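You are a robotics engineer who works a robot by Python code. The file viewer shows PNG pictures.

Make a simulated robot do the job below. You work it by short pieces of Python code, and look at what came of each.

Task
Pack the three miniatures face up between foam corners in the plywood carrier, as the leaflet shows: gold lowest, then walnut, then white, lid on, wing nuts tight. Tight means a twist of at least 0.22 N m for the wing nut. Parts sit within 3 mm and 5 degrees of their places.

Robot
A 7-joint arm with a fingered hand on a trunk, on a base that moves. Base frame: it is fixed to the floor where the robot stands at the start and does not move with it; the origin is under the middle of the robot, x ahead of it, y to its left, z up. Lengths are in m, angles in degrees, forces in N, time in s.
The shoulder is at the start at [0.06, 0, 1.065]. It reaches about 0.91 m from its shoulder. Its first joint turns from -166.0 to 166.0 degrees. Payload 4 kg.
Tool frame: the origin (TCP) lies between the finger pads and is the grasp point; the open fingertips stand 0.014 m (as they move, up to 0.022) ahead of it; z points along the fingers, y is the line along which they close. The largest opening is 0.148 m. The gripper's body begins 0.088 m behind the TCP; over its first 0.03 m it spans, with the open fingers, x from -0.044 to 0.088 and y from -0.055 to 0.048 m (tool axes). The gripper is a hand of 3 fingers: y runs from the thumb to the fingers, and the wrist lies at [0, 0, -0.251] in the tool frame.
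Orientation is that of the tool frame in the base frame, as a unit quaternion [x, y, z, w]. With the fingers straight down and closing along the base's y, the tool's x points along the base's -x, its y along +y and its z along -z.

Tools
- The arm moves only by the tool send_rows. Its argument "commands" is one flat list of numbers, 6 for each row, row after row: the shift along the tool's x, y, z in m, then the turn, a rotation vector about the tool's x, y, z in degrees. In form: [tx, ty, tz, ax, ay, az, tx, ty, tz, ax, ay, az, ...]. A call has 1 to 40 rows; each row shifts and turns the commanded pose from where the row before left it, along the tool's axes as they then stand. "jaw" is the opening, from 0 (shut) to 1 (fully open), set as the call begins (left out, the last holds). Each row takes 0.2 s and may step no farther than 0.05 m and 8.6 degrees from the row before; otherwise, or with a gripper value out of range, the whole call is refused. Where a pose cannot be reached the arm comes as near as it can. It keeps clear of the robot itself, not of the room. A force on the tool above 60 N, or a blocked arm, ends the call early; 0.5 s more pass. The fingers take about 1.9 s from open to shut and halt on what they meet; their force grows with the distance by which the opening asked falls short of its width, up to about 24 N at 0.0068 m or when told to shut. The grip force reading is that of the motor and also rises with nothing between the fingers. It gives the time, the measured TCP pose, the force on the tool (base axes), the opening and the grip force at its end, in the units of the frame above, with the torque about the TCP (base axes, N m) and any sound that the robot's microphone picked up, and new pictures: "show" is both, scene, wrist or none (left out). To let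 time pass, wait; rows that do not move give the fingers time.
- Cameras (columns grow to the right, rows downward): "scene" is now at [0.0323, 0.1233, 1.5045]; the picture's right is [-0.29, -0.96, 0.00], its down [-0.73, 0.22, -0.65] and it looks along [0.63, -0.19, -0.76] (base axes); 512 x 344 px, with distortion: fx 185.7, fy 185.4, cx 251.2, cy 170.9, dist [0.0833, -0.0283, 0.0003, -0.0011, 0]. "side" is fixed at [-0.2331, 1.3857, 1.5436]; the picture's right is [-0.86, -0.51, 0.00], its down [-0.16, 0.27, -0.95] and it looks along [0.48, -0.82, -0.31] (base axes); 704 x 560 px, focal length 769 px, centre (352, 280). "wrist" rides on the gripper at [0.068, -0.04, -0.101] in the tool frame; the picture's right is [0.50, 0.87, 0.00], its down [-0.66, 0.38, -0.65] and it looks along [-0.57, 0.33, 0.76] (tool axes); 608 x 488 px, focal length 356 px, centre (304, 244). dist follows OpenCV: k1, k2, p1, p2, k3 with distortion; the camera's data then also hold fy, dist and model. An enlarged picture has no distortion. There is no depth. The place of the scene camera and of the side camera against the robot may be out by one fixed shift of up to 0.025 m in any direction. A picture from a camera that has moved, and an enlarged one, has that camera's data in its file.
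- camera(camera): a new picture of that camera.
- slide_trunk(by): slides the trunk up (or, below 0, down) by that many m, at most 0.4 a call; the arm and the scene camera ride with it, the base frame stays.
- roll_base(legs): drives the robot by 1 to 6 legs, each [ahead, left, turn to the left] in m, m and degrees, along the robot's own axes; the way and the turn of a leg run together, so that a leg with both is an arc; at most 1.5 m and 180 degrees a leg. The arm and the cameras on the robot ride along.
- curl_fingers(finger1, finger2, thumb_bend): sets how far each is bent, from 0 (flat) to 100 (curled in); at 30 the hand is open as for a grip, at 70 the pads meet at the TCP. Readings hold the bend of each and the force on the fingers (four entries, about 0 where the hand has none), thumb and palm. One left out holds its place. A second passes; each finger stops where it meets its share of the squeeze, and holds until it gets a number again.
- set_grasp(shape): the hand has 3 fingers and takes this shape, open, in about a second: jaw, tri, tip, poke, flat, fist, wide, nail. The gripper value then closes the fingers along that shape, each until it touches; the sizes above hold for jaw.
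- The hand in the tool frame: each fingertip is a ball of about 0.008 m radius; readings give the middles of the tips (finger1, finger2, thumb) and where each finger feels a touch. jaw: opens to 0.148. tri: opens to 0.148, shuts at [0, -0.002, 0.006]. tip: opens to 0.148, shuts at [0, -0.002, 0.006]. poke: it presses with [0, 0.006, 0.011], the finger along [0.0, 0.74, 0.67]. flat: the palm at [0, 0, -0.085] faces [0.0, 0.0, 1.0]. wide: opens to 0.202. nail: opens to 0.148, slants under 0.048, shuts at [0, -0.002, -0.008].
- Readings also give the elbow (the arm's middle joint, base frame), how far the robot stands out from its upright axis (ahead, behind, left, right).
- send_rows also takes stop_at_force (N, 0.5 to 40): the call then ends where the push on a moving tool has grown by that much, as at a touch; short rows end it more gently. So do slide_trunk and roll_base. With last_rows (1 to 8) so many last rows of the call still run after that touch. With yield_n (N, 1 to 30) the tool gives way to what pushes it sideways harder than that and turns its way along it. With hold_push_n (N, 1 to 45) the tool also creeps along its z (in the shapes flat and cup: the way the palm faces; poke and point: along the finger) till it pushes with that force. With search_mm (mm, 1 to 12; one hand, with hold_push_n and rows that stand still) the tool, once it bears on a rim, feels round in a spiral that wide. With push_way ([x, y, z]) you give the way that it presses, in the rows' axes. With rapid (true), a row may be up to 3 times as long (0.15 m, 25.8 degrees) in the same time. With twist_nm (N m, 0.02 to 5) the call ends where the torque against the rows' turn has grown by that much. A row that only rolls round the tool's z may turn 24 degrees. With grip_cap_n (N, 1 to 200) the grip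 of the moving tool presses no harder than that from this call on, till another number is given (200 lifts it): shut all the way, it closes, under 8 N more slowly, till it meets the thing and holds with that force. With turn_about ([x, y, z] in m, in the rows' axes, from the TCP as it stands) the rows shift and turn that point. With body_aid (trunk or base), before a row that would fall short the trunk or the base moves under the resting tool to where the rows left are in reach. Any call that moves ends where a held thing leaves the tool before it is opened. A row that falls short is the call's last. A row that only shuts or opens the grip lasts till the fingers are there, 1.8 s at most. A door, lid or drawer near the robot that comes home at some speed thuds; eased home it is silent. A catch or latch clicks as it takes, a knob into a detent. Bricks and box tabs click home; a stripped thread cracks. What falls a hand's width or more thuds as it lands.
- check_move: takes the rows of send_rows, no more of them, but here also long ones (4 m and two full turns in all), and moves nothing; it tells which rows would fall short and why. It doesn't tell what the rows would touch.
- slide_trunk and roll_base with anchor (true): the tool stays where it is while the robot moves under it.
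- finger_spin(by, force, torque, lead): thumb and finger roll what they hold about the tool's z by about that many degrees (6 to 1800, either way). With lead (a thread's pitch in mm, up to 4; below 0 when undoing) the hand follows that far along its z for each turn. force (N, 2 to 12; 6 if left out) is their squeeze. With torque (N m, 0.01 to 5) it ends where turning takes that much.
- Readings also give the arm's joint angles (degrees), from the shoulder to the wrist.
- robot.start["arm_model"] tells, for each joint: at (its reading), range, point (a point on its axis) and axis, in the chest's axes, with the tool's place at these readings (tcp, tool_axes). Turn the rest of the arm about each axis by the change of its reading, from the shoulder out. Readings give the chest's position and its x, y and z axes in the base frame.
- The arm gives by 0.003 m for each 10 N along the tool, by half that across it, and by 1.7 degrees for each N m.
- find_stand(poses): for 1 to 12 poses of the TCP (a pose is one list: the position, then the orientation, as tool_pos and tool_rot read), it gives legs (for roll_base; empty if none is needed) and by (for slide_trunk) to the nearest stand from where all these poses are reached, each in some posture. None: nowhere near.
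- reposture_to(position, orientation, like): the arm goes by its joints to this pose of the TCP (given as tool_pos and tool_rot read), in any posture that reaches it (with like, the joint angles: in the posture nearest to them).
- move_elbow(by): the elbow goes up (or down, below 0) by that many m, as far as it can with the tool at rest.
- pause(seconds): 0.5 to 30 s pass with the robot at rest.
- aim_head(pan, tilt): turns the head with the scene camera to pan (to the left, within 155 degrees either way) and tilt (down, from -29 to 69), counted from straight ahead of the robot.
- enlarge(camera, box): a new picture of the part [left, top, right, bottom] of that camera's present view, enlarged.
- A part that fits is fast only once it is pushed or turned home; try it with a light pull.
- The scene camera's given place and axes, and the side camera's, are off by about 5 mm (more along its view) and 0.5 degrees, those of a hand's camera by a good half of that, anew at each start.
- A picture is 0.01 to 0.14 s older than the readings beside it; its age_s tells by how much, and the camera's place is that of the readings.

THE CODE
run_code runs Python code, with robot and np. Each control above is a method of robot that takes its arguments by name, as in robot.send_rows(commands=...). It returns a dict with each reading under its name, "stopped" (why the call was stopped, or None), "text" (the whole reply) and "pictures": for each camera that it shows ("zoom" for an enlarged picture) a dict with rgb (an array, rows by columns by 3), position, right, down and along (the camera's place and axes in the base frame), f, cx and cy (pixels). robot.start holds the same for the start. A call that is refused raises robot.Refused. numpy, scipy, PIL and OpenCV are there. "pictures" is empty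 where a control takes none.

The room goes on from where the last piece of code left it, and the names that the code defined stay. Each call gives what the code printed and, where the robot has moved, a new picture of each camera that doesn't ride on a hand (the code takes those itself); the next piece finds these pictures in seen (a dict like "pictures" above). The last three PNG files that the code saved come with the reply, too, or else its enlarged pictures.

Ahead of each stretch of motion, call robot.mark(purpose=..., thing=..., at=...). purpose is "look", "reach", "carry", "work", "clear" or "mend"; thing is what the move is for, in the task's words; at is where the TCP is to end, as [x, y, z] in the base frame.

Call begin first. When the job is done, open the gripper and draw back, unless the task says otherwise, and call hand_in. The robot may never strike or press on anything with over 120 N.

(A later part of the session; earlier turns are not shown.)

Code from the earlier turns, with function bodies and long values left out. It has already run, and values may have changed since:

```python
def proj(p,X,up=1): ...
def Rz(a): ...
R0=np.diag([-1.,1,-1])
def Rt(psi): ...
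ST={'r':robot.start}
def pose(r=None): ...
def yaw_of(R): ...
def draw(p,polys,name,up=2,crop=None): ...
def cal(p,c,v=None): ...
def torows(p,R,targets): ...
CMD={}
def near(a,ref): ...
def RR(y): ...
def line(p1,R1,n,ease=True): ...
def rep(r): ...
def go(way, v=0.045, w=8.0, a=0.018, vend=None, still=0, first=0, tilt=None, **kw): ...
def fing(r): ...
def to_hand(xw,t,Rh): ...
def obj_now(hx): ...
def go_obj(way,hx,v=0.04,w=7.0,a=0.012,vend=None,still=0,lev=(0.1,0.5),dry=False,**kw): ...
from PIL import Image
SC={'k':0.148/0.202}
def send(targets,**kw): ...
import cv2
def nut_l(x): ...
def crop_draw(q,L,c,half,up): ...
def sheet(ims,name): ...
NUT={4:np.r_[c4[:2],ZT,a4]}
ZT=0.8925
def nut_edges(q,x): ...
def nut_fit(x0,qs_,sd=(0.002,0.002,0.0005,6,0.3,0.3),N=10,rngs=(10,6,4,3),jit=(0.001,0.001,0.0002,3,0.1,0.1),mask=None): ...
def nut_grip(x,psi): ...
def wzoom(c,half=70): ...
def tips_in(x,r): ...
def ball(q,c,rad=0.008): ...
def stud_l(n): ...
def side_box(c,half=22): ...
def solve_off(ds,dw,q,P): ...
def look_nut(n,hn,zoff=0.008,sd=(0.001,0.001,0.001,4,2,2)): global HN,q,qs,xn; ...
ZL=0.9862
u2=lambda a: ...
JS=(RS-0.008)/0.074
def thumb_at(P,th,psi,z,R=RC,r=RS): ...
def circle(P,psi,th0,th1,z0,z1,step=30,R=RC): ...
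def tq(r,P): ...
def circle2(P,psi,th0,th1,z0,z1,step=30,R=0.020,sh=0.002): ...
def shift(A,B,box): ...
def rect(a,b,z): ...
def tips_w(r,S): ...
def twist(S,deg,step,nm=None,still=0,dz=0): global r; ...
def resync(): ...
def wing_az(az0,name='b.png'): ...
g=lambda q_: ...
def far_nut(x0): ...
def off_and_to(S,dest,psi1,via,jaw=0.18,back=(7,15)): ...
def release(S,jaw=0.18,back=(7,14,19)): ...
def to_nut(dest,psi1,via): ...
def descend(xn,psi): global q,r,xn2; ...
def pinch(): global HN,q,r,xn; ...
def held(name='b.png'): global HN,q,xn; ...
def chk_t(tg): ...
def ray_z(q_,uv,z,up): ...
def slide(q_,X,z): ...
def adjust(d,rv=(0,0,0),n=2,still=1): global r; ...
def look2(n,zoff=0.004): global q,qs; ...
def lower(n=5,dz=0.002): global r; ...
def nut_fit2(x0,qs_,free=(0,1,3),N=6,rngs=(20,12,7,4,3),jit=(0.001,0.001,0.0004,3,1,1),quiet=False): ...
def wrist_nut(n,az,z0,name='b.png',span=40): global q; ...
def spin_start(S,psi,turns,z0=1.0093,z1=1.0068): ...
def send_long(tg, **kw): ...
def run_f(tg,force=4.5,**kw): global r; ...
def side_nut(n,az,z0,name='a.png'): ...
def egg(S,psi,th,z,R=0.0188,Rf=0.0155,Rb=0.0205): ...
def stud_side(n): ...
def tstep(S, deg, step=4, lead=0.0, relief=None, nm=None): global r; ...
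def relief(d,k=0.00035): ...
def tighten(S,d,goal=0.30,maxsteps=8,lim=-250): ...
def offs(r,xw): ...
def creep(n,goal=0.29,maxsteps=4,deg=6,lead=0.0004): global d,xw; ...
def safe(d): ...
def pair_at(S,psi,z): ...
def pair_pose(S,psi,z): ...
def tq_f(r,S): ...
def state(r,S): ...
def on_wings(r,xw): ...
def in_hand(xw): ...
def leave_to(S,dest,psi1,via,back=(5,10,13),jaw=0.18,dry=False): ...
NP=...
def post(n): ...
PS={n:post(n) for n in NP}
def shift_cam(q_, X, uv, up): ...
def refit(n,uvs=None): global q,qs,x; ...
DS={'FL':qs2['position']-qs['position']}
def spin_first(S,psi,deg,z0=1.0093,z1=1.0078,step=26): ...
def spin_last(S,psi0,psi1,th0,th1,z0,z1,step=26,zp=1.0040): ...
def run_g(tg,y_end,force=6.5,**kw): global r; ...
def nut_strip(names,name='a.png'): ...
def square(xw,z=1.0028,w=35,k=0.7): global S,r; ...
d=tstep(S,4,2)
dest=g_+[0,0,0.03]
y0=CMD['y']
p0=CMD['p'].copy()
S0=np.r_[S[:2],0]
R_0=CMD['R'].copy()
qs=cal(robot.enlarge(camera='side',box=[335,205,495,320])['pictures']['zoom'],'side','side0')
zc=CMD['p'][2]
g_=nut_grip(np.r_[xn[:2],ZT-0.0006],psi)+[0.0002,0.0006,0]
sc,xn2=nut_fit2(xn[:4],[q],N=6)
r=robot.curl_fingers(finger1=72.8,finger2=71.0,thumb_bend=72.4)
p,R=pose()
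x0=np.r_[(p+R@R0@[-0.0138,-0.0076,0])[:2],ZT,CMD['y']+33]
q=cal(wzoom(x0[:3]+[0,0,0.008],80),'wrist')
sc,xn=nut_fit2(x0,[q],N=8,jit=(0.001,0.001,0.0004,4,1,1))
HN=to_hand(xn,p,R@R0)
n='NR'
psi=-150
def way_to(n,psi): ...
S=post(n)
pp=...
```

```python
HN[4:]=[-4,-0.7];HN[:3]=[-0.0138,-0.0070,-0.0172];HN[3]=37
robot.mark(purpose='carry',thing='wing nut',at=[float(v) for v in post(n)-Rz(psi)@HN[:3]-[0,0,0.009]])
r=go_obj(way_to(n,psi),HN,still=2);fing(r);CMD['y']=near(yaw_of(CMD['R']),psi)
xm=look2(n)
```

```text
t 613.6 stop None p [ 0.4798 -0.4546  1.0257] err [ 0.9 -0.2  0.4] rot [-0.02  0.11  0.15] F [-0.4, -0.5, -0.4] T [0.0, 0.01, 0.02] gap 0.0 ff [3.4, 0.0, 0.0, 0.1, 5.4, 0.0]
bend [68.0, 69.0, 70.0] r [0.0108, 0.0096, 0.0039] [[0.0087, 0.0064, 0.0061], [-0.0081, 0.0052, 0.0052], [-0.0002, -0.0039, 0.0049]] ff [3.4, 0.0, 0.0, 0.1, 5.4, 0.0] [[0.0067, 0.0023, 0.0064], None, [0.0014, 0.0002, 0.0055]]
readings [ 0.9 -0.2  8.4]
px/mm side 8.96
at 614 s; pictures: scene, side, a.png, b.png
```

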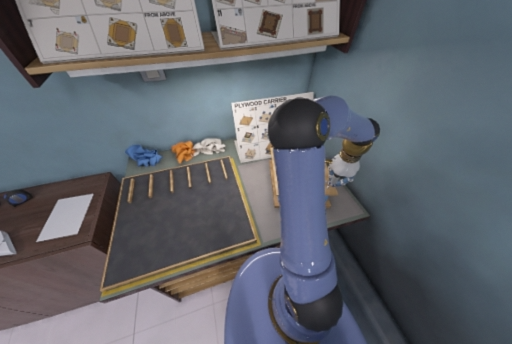

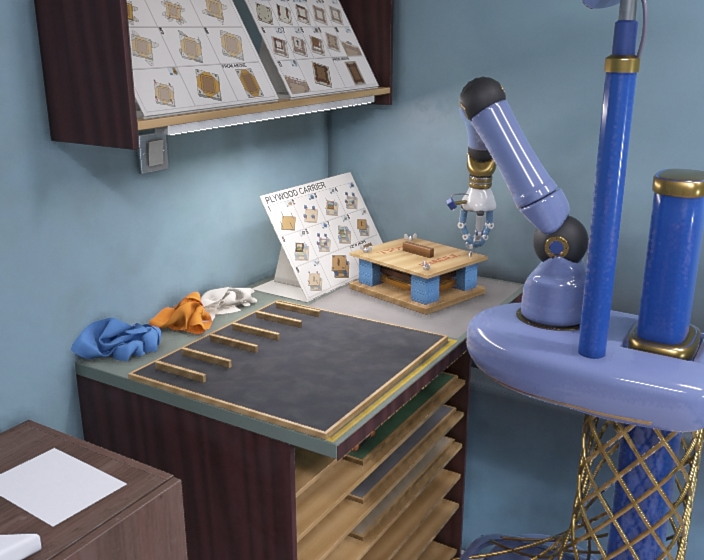

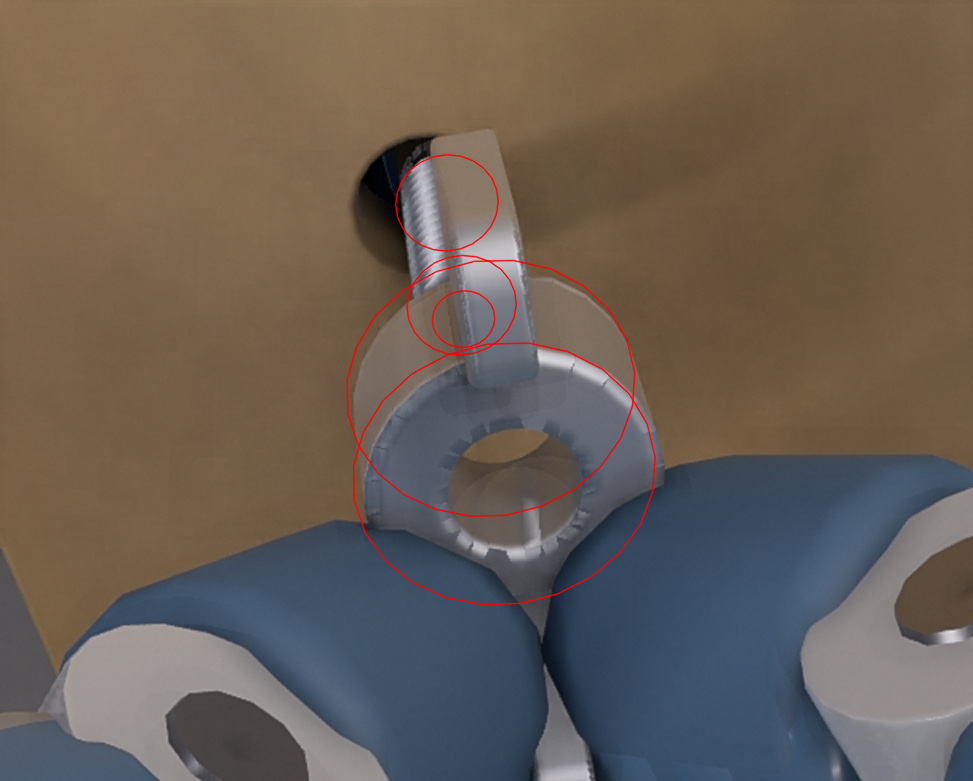

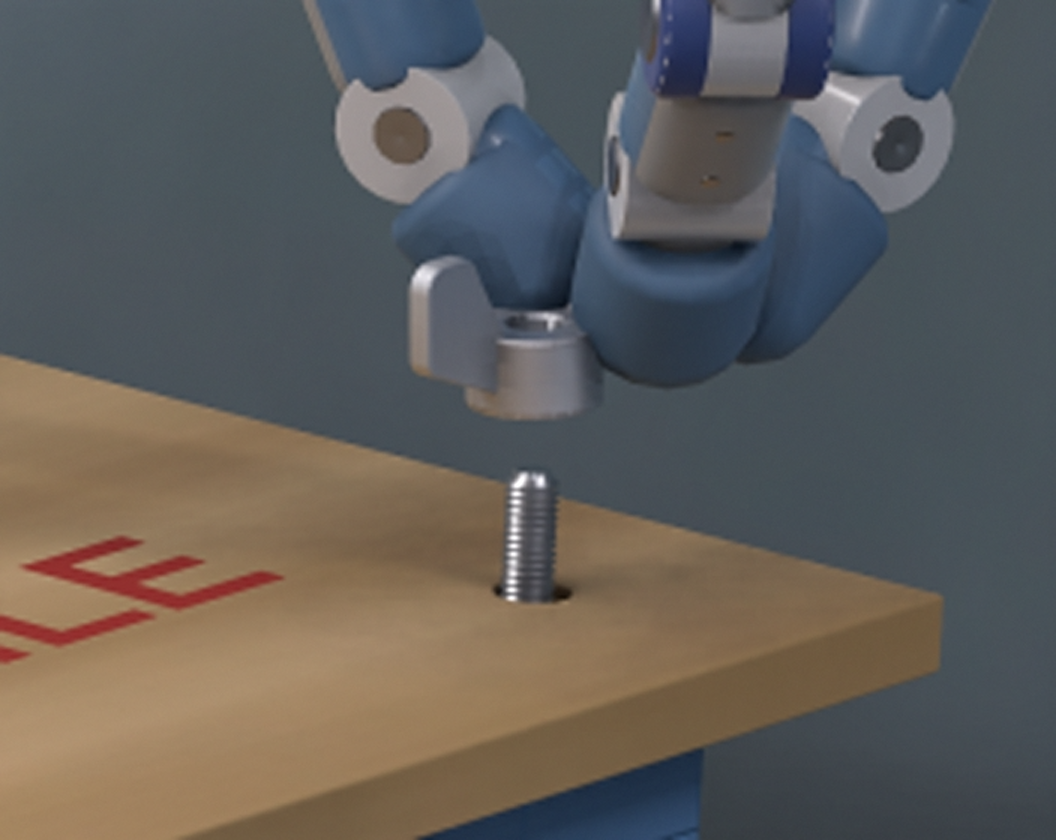

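```python
P=post(n)
qs2=shift_cam(qs,P-[0,0,0.0136],(529.5,593.5),1.5);DS[n]=qs2['position']-qs['position'];print(DS[n])
q=cal(wzoom(xm[:3]+[0,0,0.006],80),'wrist')
res_=[]
for dy in(0,-0.0012):
  for yw in(0,3):
    x0=xm.copy();x0[:3]+=[-0.0004,dy,0];x0[3]+=yw
    sc,x=nut_fit2(x0,[q,qs2],free=(0,1,2,3,4,5),N=4,rngs=(8,5,4,3),jit=(0.0003,0.0003,0.0004,1,1,1));res_.append((sc,x));print(round(sc),np.round((x[:3]-P)*1000,2),np.round(x[3:],1),'axis',np.round(RR(x)[:,2],3))
sc,x=max(res_,key=lambda t:t[0])
draw(q,nut_l(x)+stud_l(n),'a.png',1.5);draw(qs2,nut_l(x)+stud_l(n),'b.png',1.3)
```

```text
[0.0004 0.0001 0.0003]
80 [ 0.71 -0.68  9.  ] [-111.8   -1.4    2.8] axis [0.048 0.024 0.999]
80 [ 0.76 -0.62  8.97] [-111.8   -0.9    2.5] axis [0.043 0.015 0.999]
81 [ 0.91 -0.41  8.91] [-111.9    0.7    1.8] axis [ 0.031 -0.012  0.999]
82 [ 0.69 -0.74  8.97] [-111.8   -1.7    2.8] axis [0.049 0.03  0.998]
at 614 s; pictures: a.png, b.png
```

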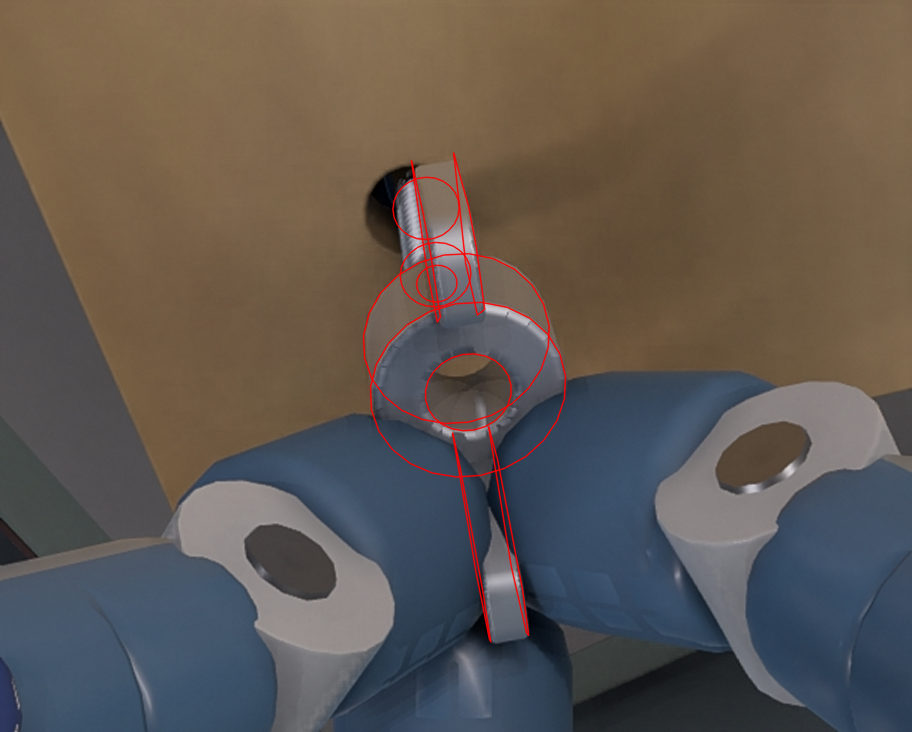

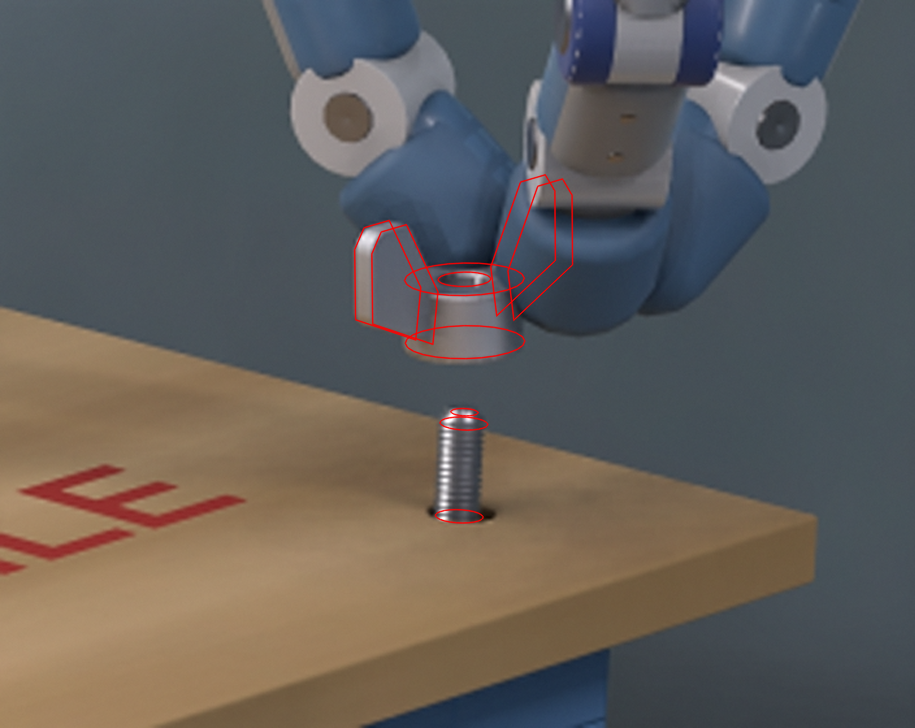

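```python
p,R=pose();HN=to_hand(x,p,R@R0)
r=adjust((-0.3,1.0,-6),(0.8,-2,0),n=3,still=1);CMD['y']=near(yaw_of(CMD['R']),psi)
refit(n)
```

```text
t 614.5 stop None p [ 0.478  -0.4544  1.0195] err [ 0.  -0.7  0.7] rot [-0.23  0.37  0.1 ] F [-0.1, -0.1, 0.3] T [0.02, -0.05, -0.01] gap 0.0 ff [3.4, 0.0, 0.0, 0.0, 5.5, 0.1]
readings [-0.6 -0.4  3.2] [-111.8   -1.1    1.1]
75 [-0.41 -0.25  3.08] [-111.5   -2.6    1. ] axis [0.018 0.045 0.999]
at 615 s; pictures: scene, side, a.png, b.png
```

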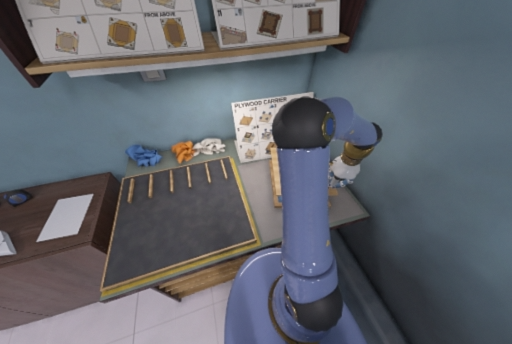

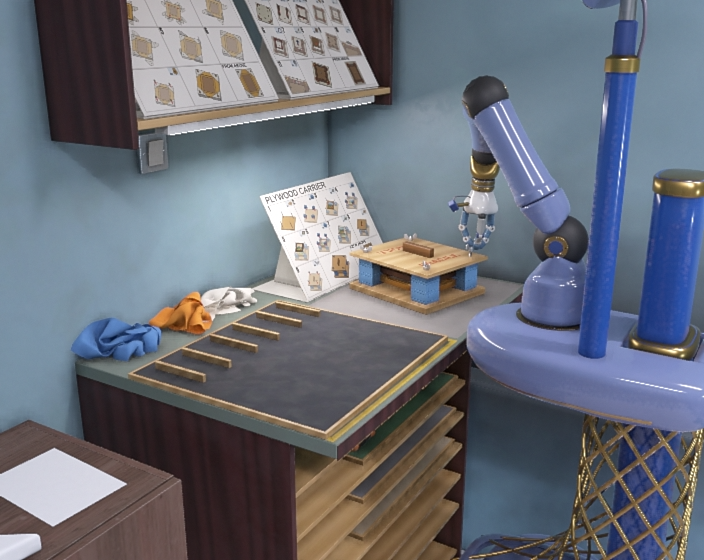

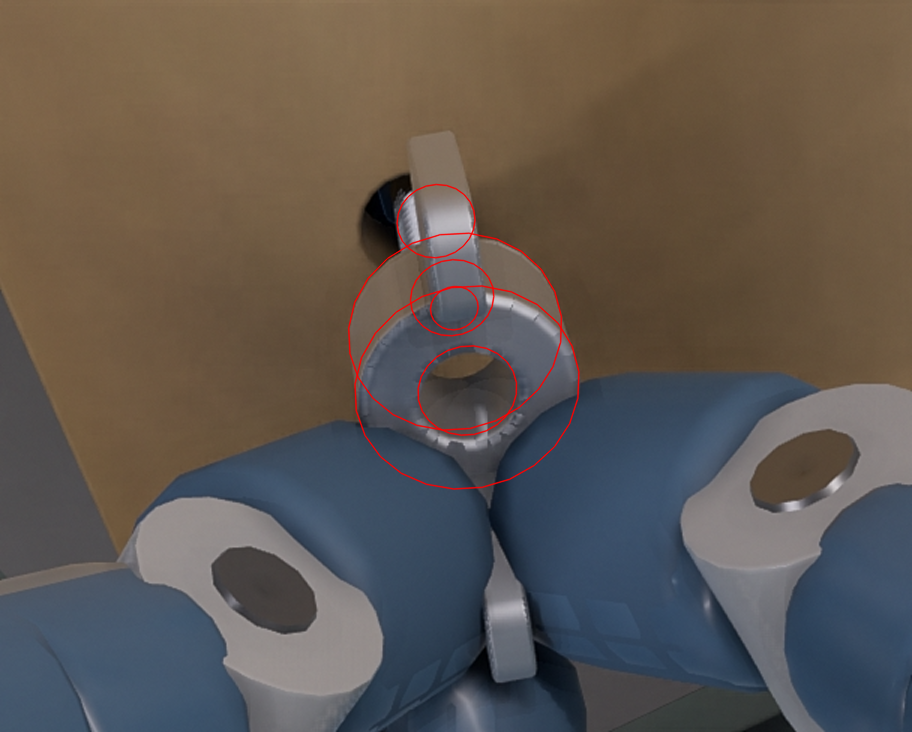

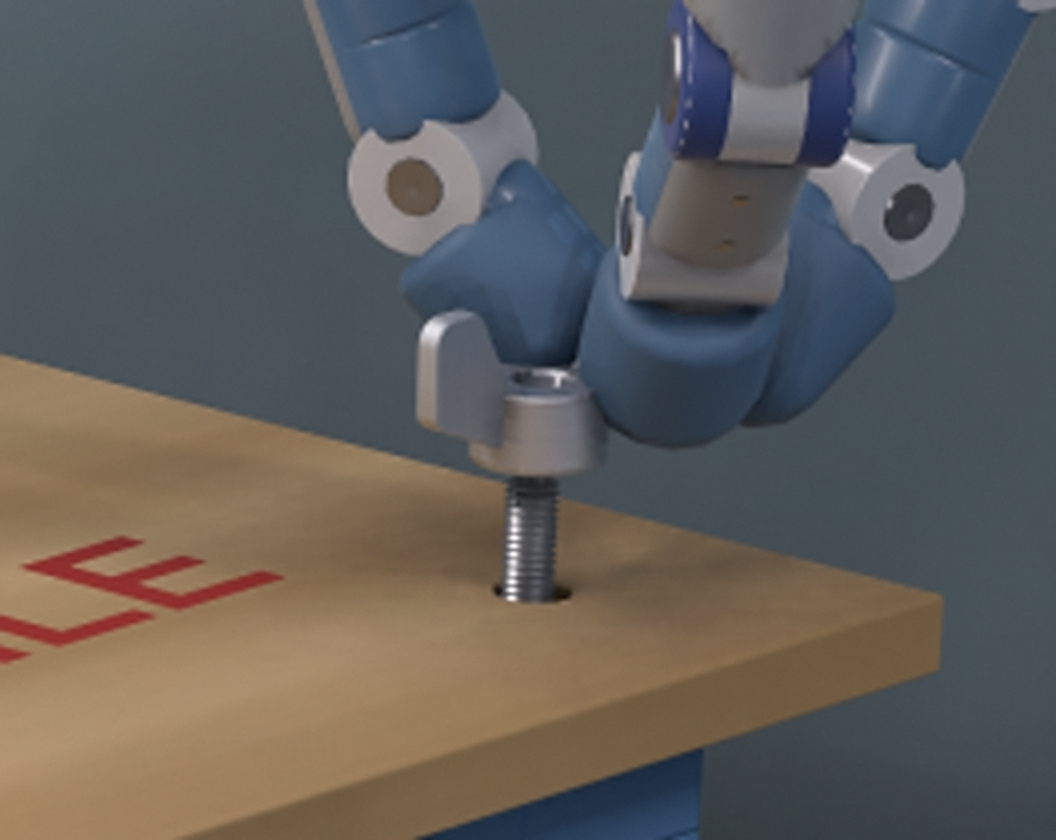

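```python
def lower2(m=8,dz=0.002,dxy=(0,0)):
    global r
    p1=CMD['p']+np.r_[dxy,0]/1000;tg=[(p1-[0,0,dz*(k-0.5)],CMD['R']) for k in range(1,m+1)]
    r=robot.send_rows(commands=torows(CMD['p'],CMD['R'],tg),stop_at_force=2.2);ST['r']=r
    CMD['p']=np.r_[p1[:2],r['tool_pos'][2]] if r['stopped'] else tg[-1][0]
    rep(r);fing(r)
lower2(8,dxy=(0.4,0.6))
refit(n)
```

```text
t 616.6 stop stopped in row 8: the force on the tool changed by as much as was asked; the commanded pose now lies on the row's line, as far along as the tool got p [ 0.477  -0.4553  1.0089] err [-1.4 -2.2  0. ] rot [-0.23  0.37  0.1 ] F [-2.8, -1.3, -1.4] T [-0.05, 0.02, 0.0] gap 0.0 ff [3.1, 4.1, 0.1, 0.0, 4.5, 0.0]
bend [69.0, 70.0, 71.0] r [0.0095, 0.0087, 0.0052] [[0.0074, 0.0059, 0.0061], [-0.0071, 0.0051, 0.0064], [-0.0004, -0.0052, 0.0056]] ff [3.1, 4.1, 0.1, 0.0, 4.5, 0.0] [[0.0074, 0.0021, 0.0056], [-0.0011, 0.0019, 0.0061], [0.0007, -0.0001, 0.0052]]
readings [-1.6 -1.3 -7.4] [-111.8   -1.1    1.1]
60 [ 0.34 -1.36 -8.02] [-110.7    0.3   -1.3] axis [-0.024 -0.005  1.   ]
at 617 s; pictures: scene, side, a.png, b.png
```

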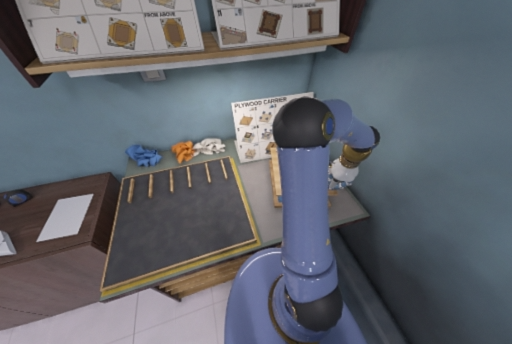

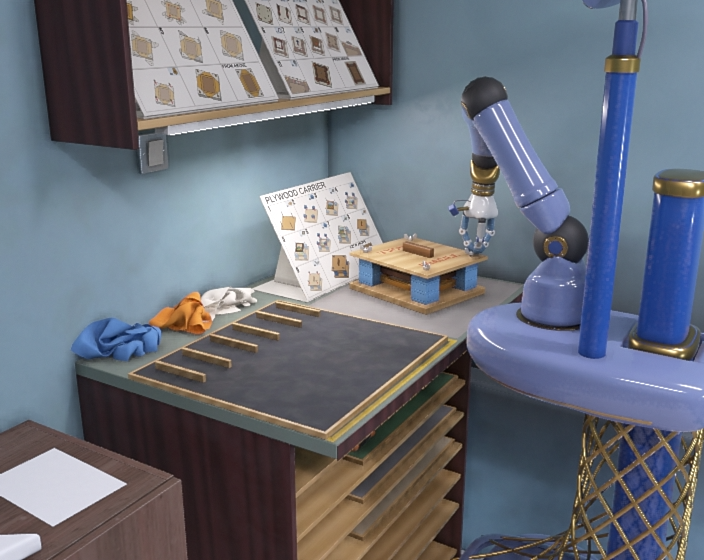

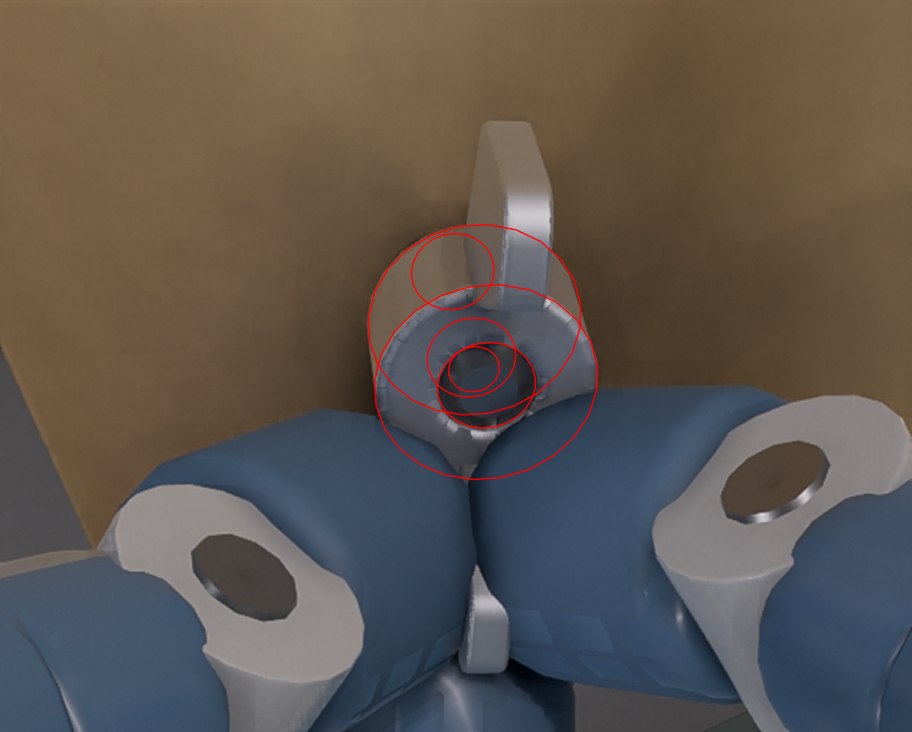

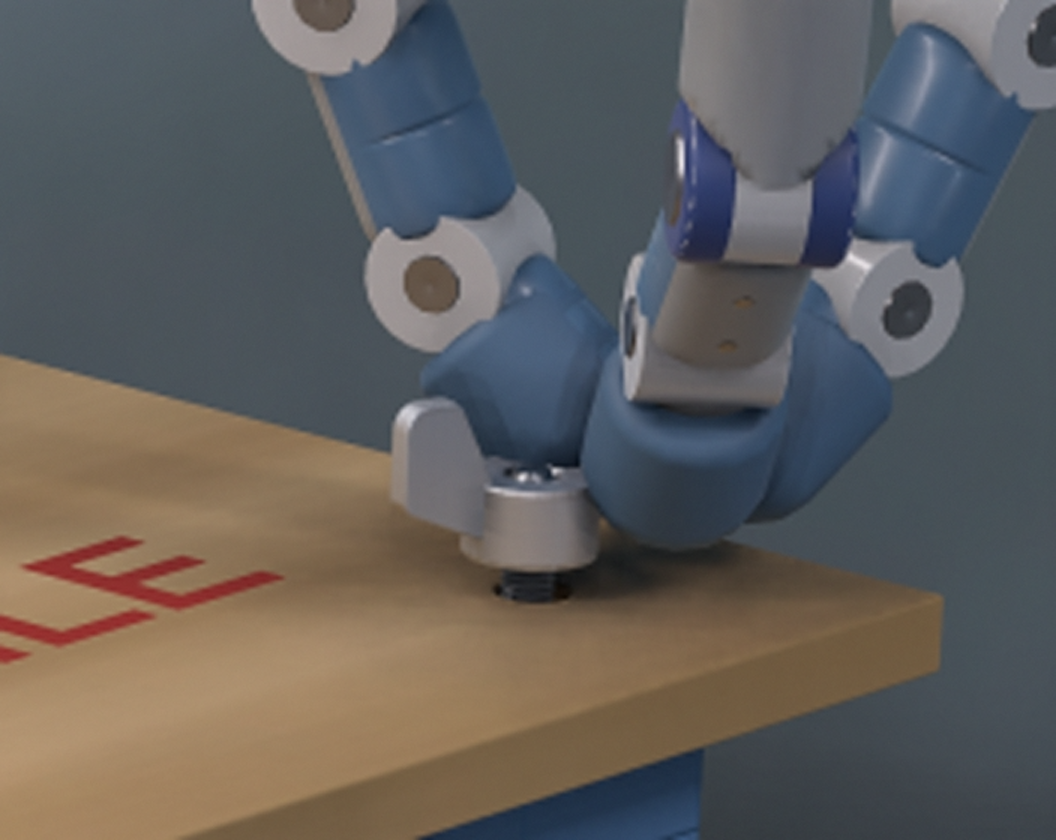

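```python
PS[n]=post(n)+[0.0003,-0.0006,0]
xw=wrist_nut(n,-125,ZL+0.0043,span=10)
S=np.r_[(xw[:2]+PS[n][:2])/2,0.9998];PS[n]=S.copy();print(S-post(n));AZ0=xw[3]-180
def spin_first(S,psi,deg,z0=1.0080,z1=1.0062,step=26):
    p0=CMD['p'].copy();a=line(np.r_[p0[:2],p0[2]+0.0005],Rt(psi),3)
    e=egg(S,psi,psi-90,z0)[0];b=[(a[-1][0]+(e-a[-1][0])*k,psi) for k in(0.25,0.65)]+[(e,psi)]
    m=int(np.ceil(deg/step));th=np.linspace(psi-90,psi-90-deg,m+1)[1:]
    return a+b+[egg(S,psi,t,z,Rb=0.0195) for t,z in zip(th,np.linspace(z0,z1,m))]
psi=-150;tg=spin_first(S,psi,750);t=chk_t(tg);print(len(tg),t)
if t.startswith('every row') and abs(xw[3]+125)<12:
    robot.mark(purpose='work',thing='wing nut',at=[float(v) for v in tg[-1][0]])
    r=run_g(tg,psi,6.5,jaw=float(JS*SC['k']))
    p,R=pose();T=p+R@np.array(r['fingertips'][2])-S;th=np.degrees(np.arctan2(T[1],T[0]));print('thumb az',th)
    xw=wrist_nut(n,th-33,ZL+0.0023,span=20)
    qs=cal(robot.enlarge(camera='side',box=side_box(post(n)+[0,0,0.004],14))['pictures']['zoom'],'side','side0');draw(qs,[],'a.png',1.5)
```

```text
wrist nut 46 off [-0.31 -1.56] az -123.0
[ 0.0001 -0.0014  0.    ]
35 every row is in reach
t 628.0 stop None p [ 0.5076 -0.4565  1.0054] err [ 0.4  1.3 -0.3] rot [-0.14  0.08  0.27] F [-2.9, 1.4, -0.7] T [0.02, 0.07, 0.07] gap 0.0519 ff [0.0, 0.1, 0.0, 0.0, 2.4, 0.1]
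bend [56.0, 57.0, 56.0] r [0.0332, 0.0332, 0.0349] [[0.0286, 0.0169, 0.0063], [-0.0285, 0.017, 0.0065], [0.0006, -0.0349, 0.0071]] ff [0.0, 0.1, 0.0, 0.0, 2.4, 0.1] [None, None, [0.0033, -0.0303, 0.0058]]
tips rel stud [[ 52.6 -12.9  12.9]
 [  3.3 -41.8  12.8]
 [  2.3  17.7  12. ]] R [54.1 41.9 17.9] az [-14. -85.  83.]
thumb az 82.69447551538516
wrist nut 50 off [0.04 0.55] az 59.3
at 628 s; pictures: scene, side, b.png, a.png
```

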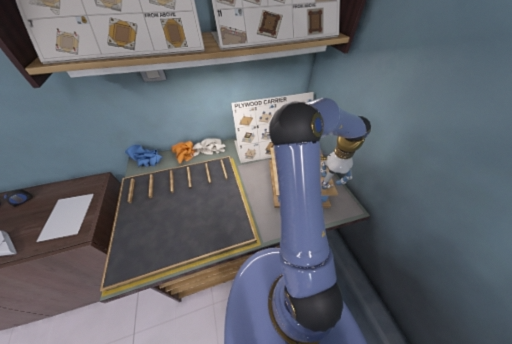

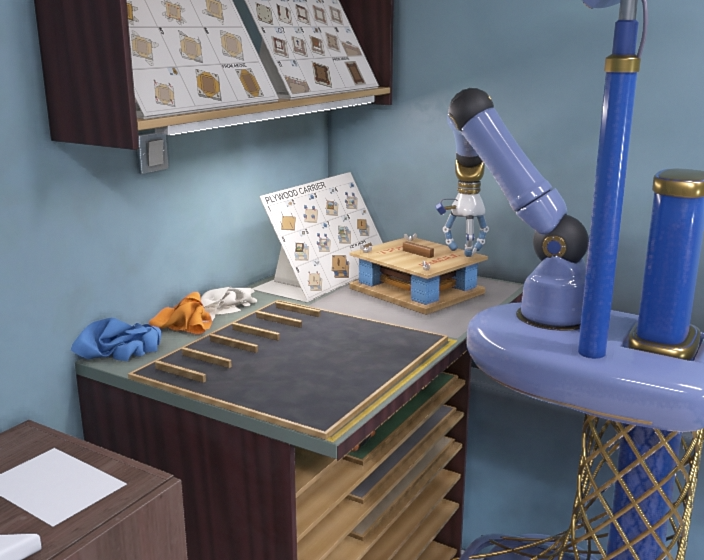

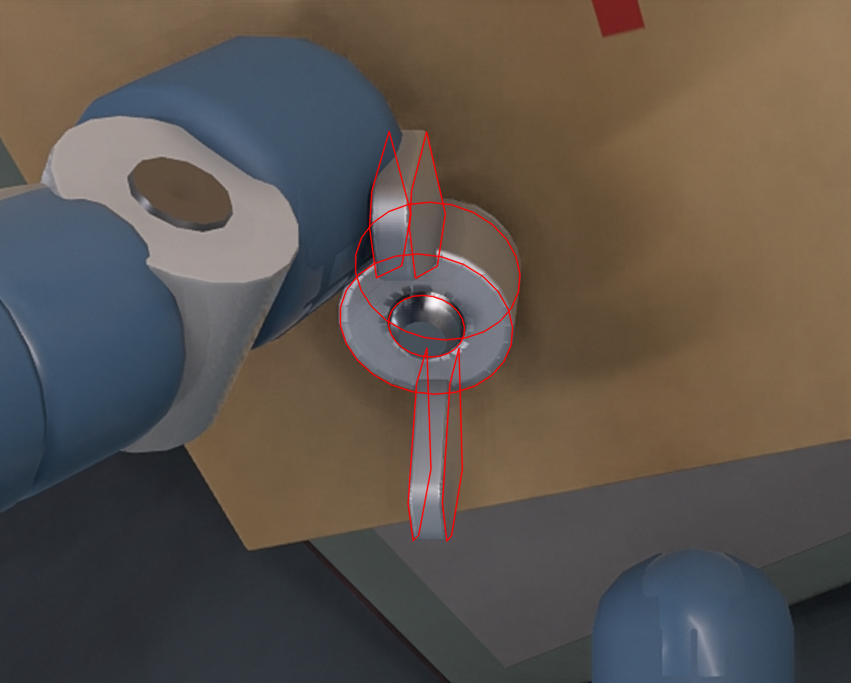

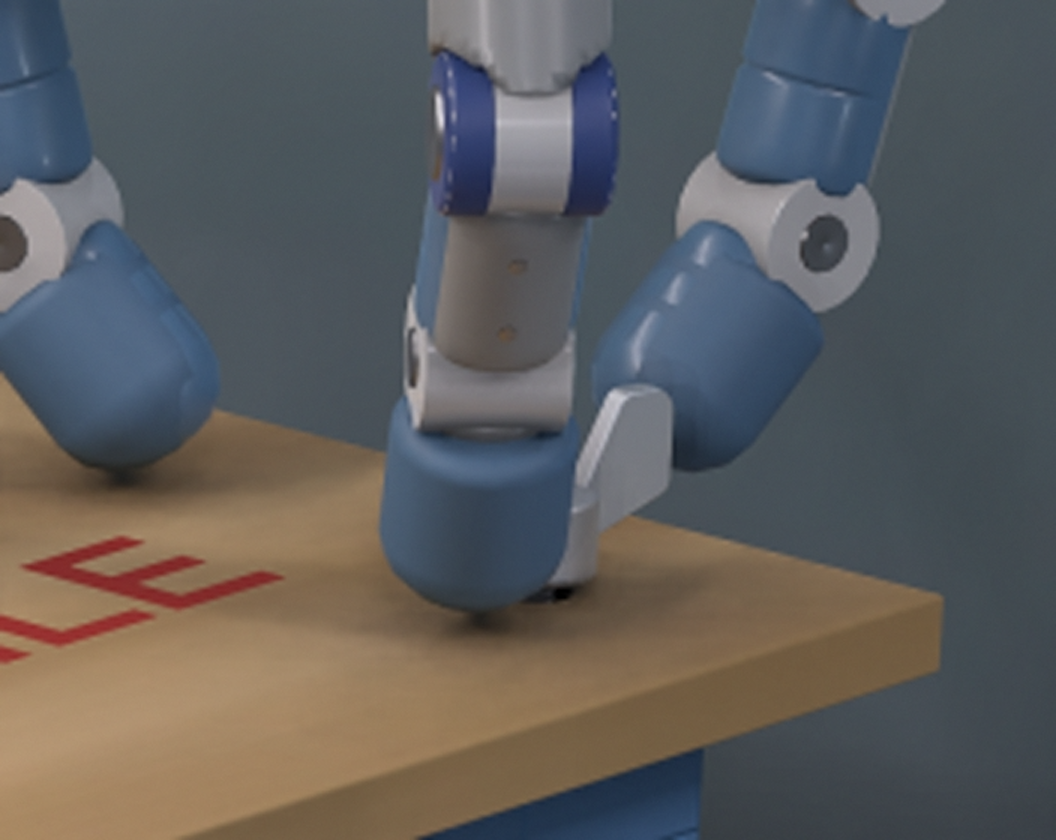

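```python
OO=np.array([0.0078,-0.0076,0])
S=np.r_[(xw[:2]+PS[n][:2])/2-[0.0002,0.0006],0.9998]
pe=-63
tg,tr=spin_last(S,-150,pe,-990,pe-64-1440,1.0060,1.0050,zp=1.0034)
t=chk_t(tg+tr);print(len(tg),t,np.round((tr[-1][0]-tg[-1][0])*1000,1))
if t.startswith('every row'):
    robot.mark(purpose='work',thing='wing nut',at=[float(v) for v in tr[-1][0]])
    r=run_g(tg+tr,pe)
    xw=wrist_nut(n,CMD['y']-87,ZL+0.0005,span=20);in_hand(xw);on_wings(r,xw)
    nut_strip(['NR','FL','NL'])
```

```text
23 every row is in reach [-15.1 -10.2  -1.1]
t 636.4 stop None p [ 0.4949 -0.4531  1.0035] err [-0.6 -1.   0.1] rot [-0.17  0.3   0.32] F [-0.4, -0.3, -0.1] T [0.0, -0.01, 0.01] gap 0.0505 ff [0.0, 0.0, 0.0, 0.1, 0.0, 0.0]
bend [56.0, 57.0, 57.0] r [0.0332, 0.0332, 0.0348] [[0.0286, 0.0169, 0.0063], [-0.0285, 0.017, 0.0065], [-0.0001, -0.0348, 0.0062]] ff [0.0, 0.0, 0.0, 0.1, 0.0, 0.0] None
tips rel stud [[  8.9  24.   10.3]
 [ 35.2 -26.6  11.9]
 [-23.9 -25.2  10.7]] R [25.6 44.1 34.7] az [  70.  -37. -133.]
wrist nut 55 off [0.76 0.13] az -143.9
stud in hand [ 6.4 -9.1]
   tips in nut frame [[35.2, 6.1, 10.7], [-20.3, -14.4, 10.3]] touch [None, None] w 39.1
at 636 s; pictures: scene, side, b.png, a.png
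```

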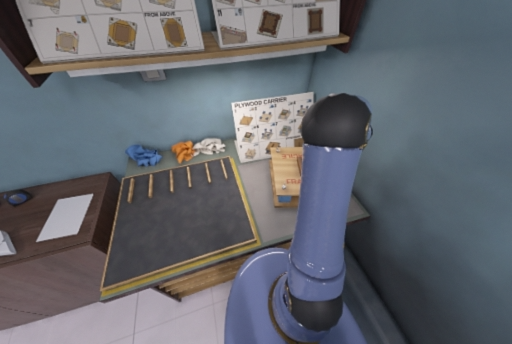

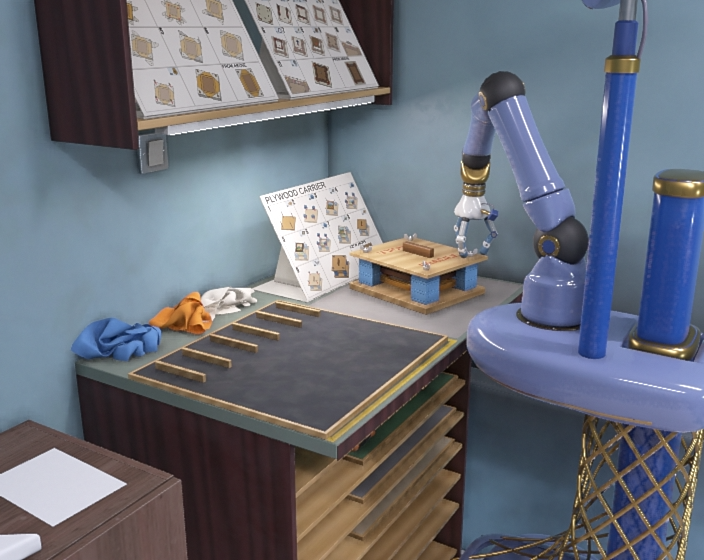

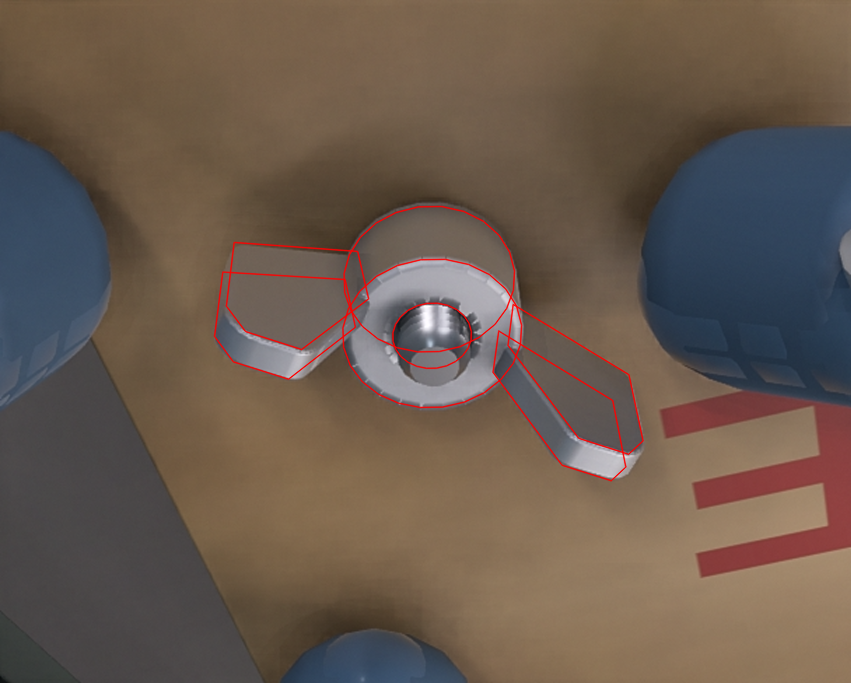

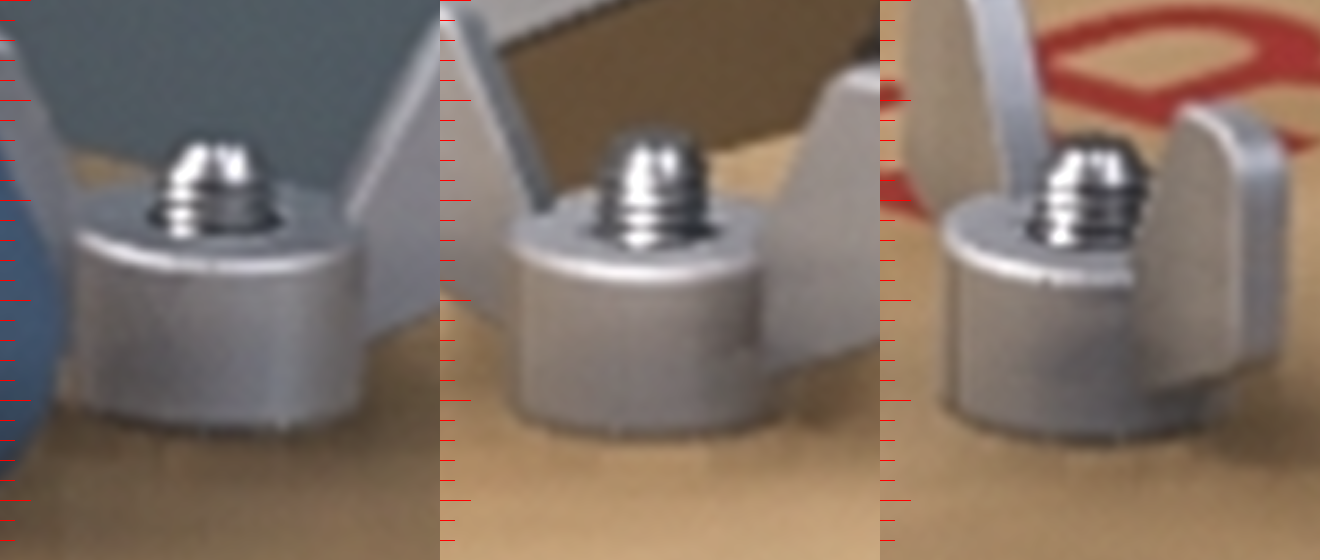

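```python
def az_side(m,az,span=14):
    P=post(m);z=cal(robot.enlarge(camera='side',box=side_box(P-[0,0,0.004],30))['pictures']['zoom'],'side','side0')
    out=[]
    for a in np.arange(az-span,az+span+1,7):
        out.append(nut_fit2([P[0],P[1],ZL+0.0004,a],[z],free=(0,2,3),N=2,rngs=(7,5,3,2),jit=(0.0004,0,0.0003,2,0,0)))
    out.sort(key=lambda b:-b[0]);x=out[0][1];print(m,'az',[(round(s),round(float(b[3]),1)) for s,b in out[:3]],'z',round((x[2]-ZL)*1000,2))
    im=cv2.resize(np.asarray(z['rgb']).astype(np.uint8),None,fx=2,fy=2,interpolation=cv2.INTER_CUBIC);raw=im.copy()
    for L in nut_l(x): cv2.polylines(im,[np.round(proj(z,L,2)*16).astype(np.int32)],True,(255,0,0),1,cv2.LINE_AA,4)
    u=proj(z,np.array([P]),2)[0].astype(int);c=(slice(u[1]-110,u[1]+170),slice(u[0]-190,u[0]+190))
    return x,np.vstack([im[c],raw[c]])
A0={m:az_side(m,a) for m,a in(('NL',141),('FL',-1),('FR',-147))}
Image.fromarray(np.hstack([v[1] for v in A0.values()])).save('a.png')
```

```text
NL az [(50, 142.6), (50, 142.6), (50, 142.6)] z 0.28
FL az [(51, -0.8), (48, -0.7), (48, -0.6)] z 0.58
FR az [(51, -137.5), (46, -137.4), (46, -137.4)] z 1.27
at 636 s; pictures: a.png
```

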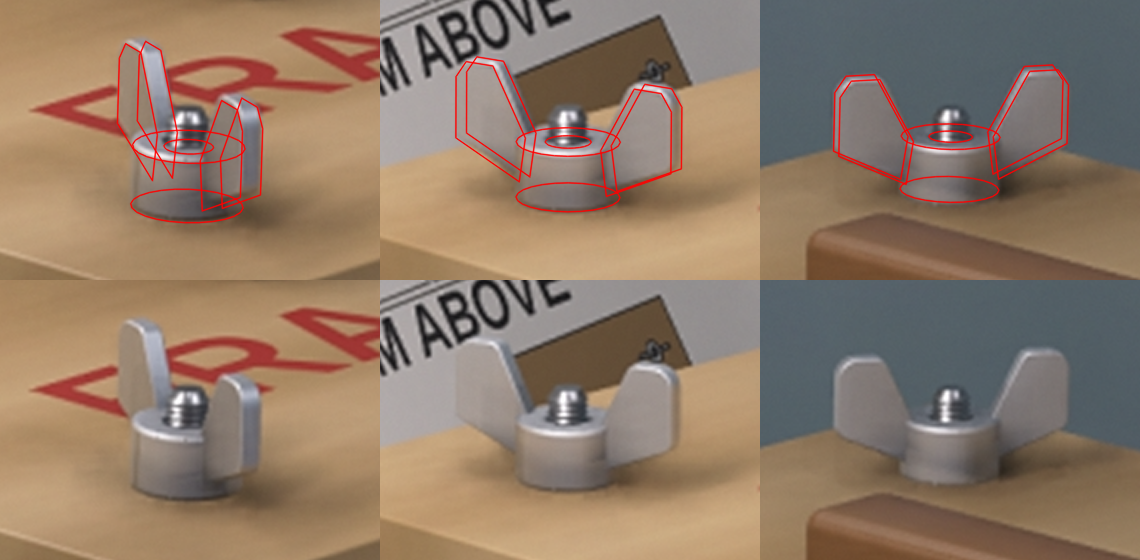

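```python
print([l for l in r['text'].split('\n') if 'allow' in l or 'joint' in l or 'elbow' in l])
def turn(deg,step,nm=None,z=None,k=1.0):
    # turn about the measured stud, easing the hand to its place (OO) and height in the first rows
    global S,d,xw
    p,R=pose();e=p-CMD['p'];S=np.r_[xw[:2]-0.5*e[:2],0.9998];PS[n]=np.r_[xw[:2],0.9998]
    sh=(pair_at(S,CMD['y'],CMD['p'][2] if z is None else z-0.5*e[2])-CMD['p'])*[k,k,1]
    m=max(1,int(round(deg/step)));y0=CMD['y'];p0=CMD['p'].copy();S0=np.r_[S[:2],0];R_0=CMD['R'].copy()
    tg=[(S0+Rz(-deg*j/m)@(p0+sh*min(1,j/min(3,m))-S0),Rz(-deg*j/m)@R_0) for j in range(1,m+1)];tg+=[tg[-1]]*2
    t=chk_t(tg);assert t.startswith('every row'),t
    global r
    r=robot.send_rows(commands=torows(CMD['p'],CMD['R'],tg),**({} if nm is None else dict(twist_nm=nm)));ST['r']=r
    if r['stopped']:
        import re
        j=int(re.search(r'row (\d+)',r['stopped']).group(1));CMD['y']=y0-deg*min(j,m)/m;resync()
    else: CMD['p']=tg[-1][0];CMD['R']=tg[-1][1];CMD['y']=y0-deg
    d=state(r,S);xw=wrist_nut(n,CMD['y']-78,ZL+0.0001,span=10);in_hand(xw);on_wings(r,xw)
robot.mark(purpose='work',thing='wing nut',at=[float(v) for v in pair_pose(S,-230,1.0035)[0]])
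r=robot.curl_fingers(finger1=63.4,thumb_bend=68.2);ST['r']=r;d=state(r,S)
if max(d['fa'],d['fb'])<7: turn(186,6,nm=0.22,z=1.0036)
```

```text
['joint angles: [10.2, 26.3, -40.2, 109.5, 22.1, 50.1, -89.1]', 'elbow: [0.3449, -0.2108, 1.4249]', "joints allow a turn about the tool's z of: [300.0, -100.0]"]
t 637.8 psi -63 | flank R 15.5 z 10.9 0.0 N | front R 15.8 z 11.2 0.6 N | F [-0.29  0.26  2.05] T -0.008 Tf 0.008 [-0.01, -0.01, 0.0] err [-0.3 -0.7 -0.1] [0.0004, -0.0135, 0.0061] [0.0202, 0.0106, 0.0054] 
t 644.9 psi -249 | flank R 13.1 z 9.5 2.1 N | front R 15.3 z 10.2 0.4 N | F [-0.44  1.59 -0.05] T 0.020 Tf 0.029 [-0.02, 0.0, 0.05] err [-0.8 -0.3 -1. ] [-0.0005, -0.0108, 0.0067] [0.0192, 0.0088, 0.0058] 
wrist nut 38 off [-0.65  1.6 ] az -318.1
stud in hand [ 7.6 -6. ]
   tips in nut frame [[10.2, 6.6, 9.5], [-15.2, -4.9, 10.2]] touch [[10.5, 0.5, 13.9], [-14.8, -0.4, 10.2]] w 50.9
at 646 s; pictures: scene, side, b.png
```

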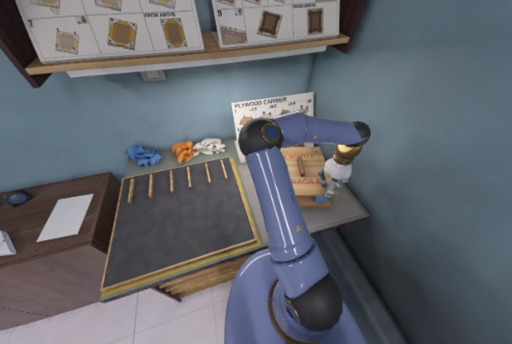

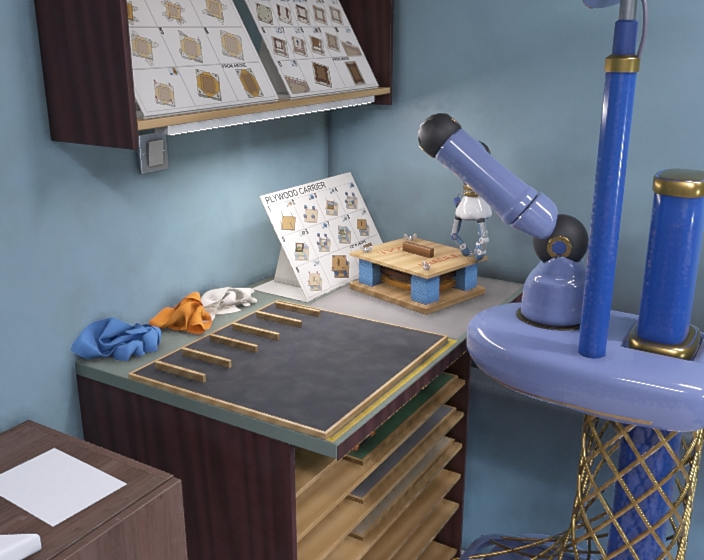

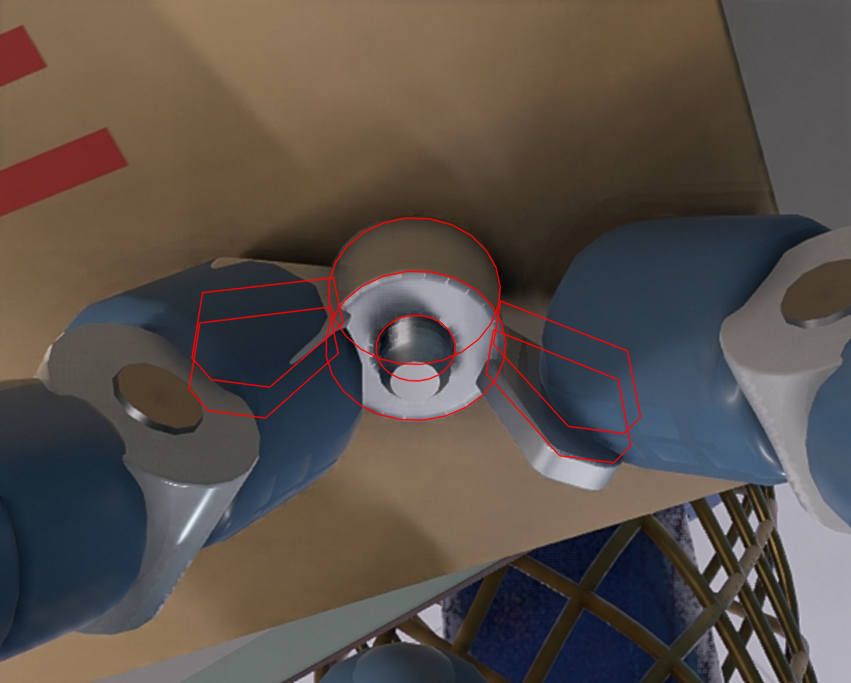

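```python
print([l for l in r['text'].split('\n') if 'allow' in l or 'joint' in l or 'elbow' in l])
xw=wrist_nut(n,-329,ZL+0.0001,span=0);in_hand(xw);on_wings(r,xw)
A1={m:az_side(m,A0[m][0][3],7) for m in A0}
```

```text
['joint angles: [-13.8, 52.0, -81.2, 110.6, 54.1, 72.0, 71.1]', 'elbow: [0.4477, -0.1298, 1.3394]', "joints allow a turn about the tool's z of: [110.0, -280.0]"]
wrist nut 39 off [-0.62  1.75] az -318.3
stud in hand [ 7.6 -5.9]
   tips in nut frame [[10.0, 6.5, 9.5], [-15.2, -5.1, 10.2]] touch [[10.4, 0.5, 13.9], [-14.9, -0.5, 10.2]] w 50.7
NL az [(46, 143.1), (46, 143.2), (45, 138.6)] z 0.46
FL az [(46, -1.3), (44, 0.0), (42, 0.1)] z 0.85
FR az [(57, -137.3), (57, -137.7), (56, -137.2)] z 1.21
at 646 s; pictures: b.png
```

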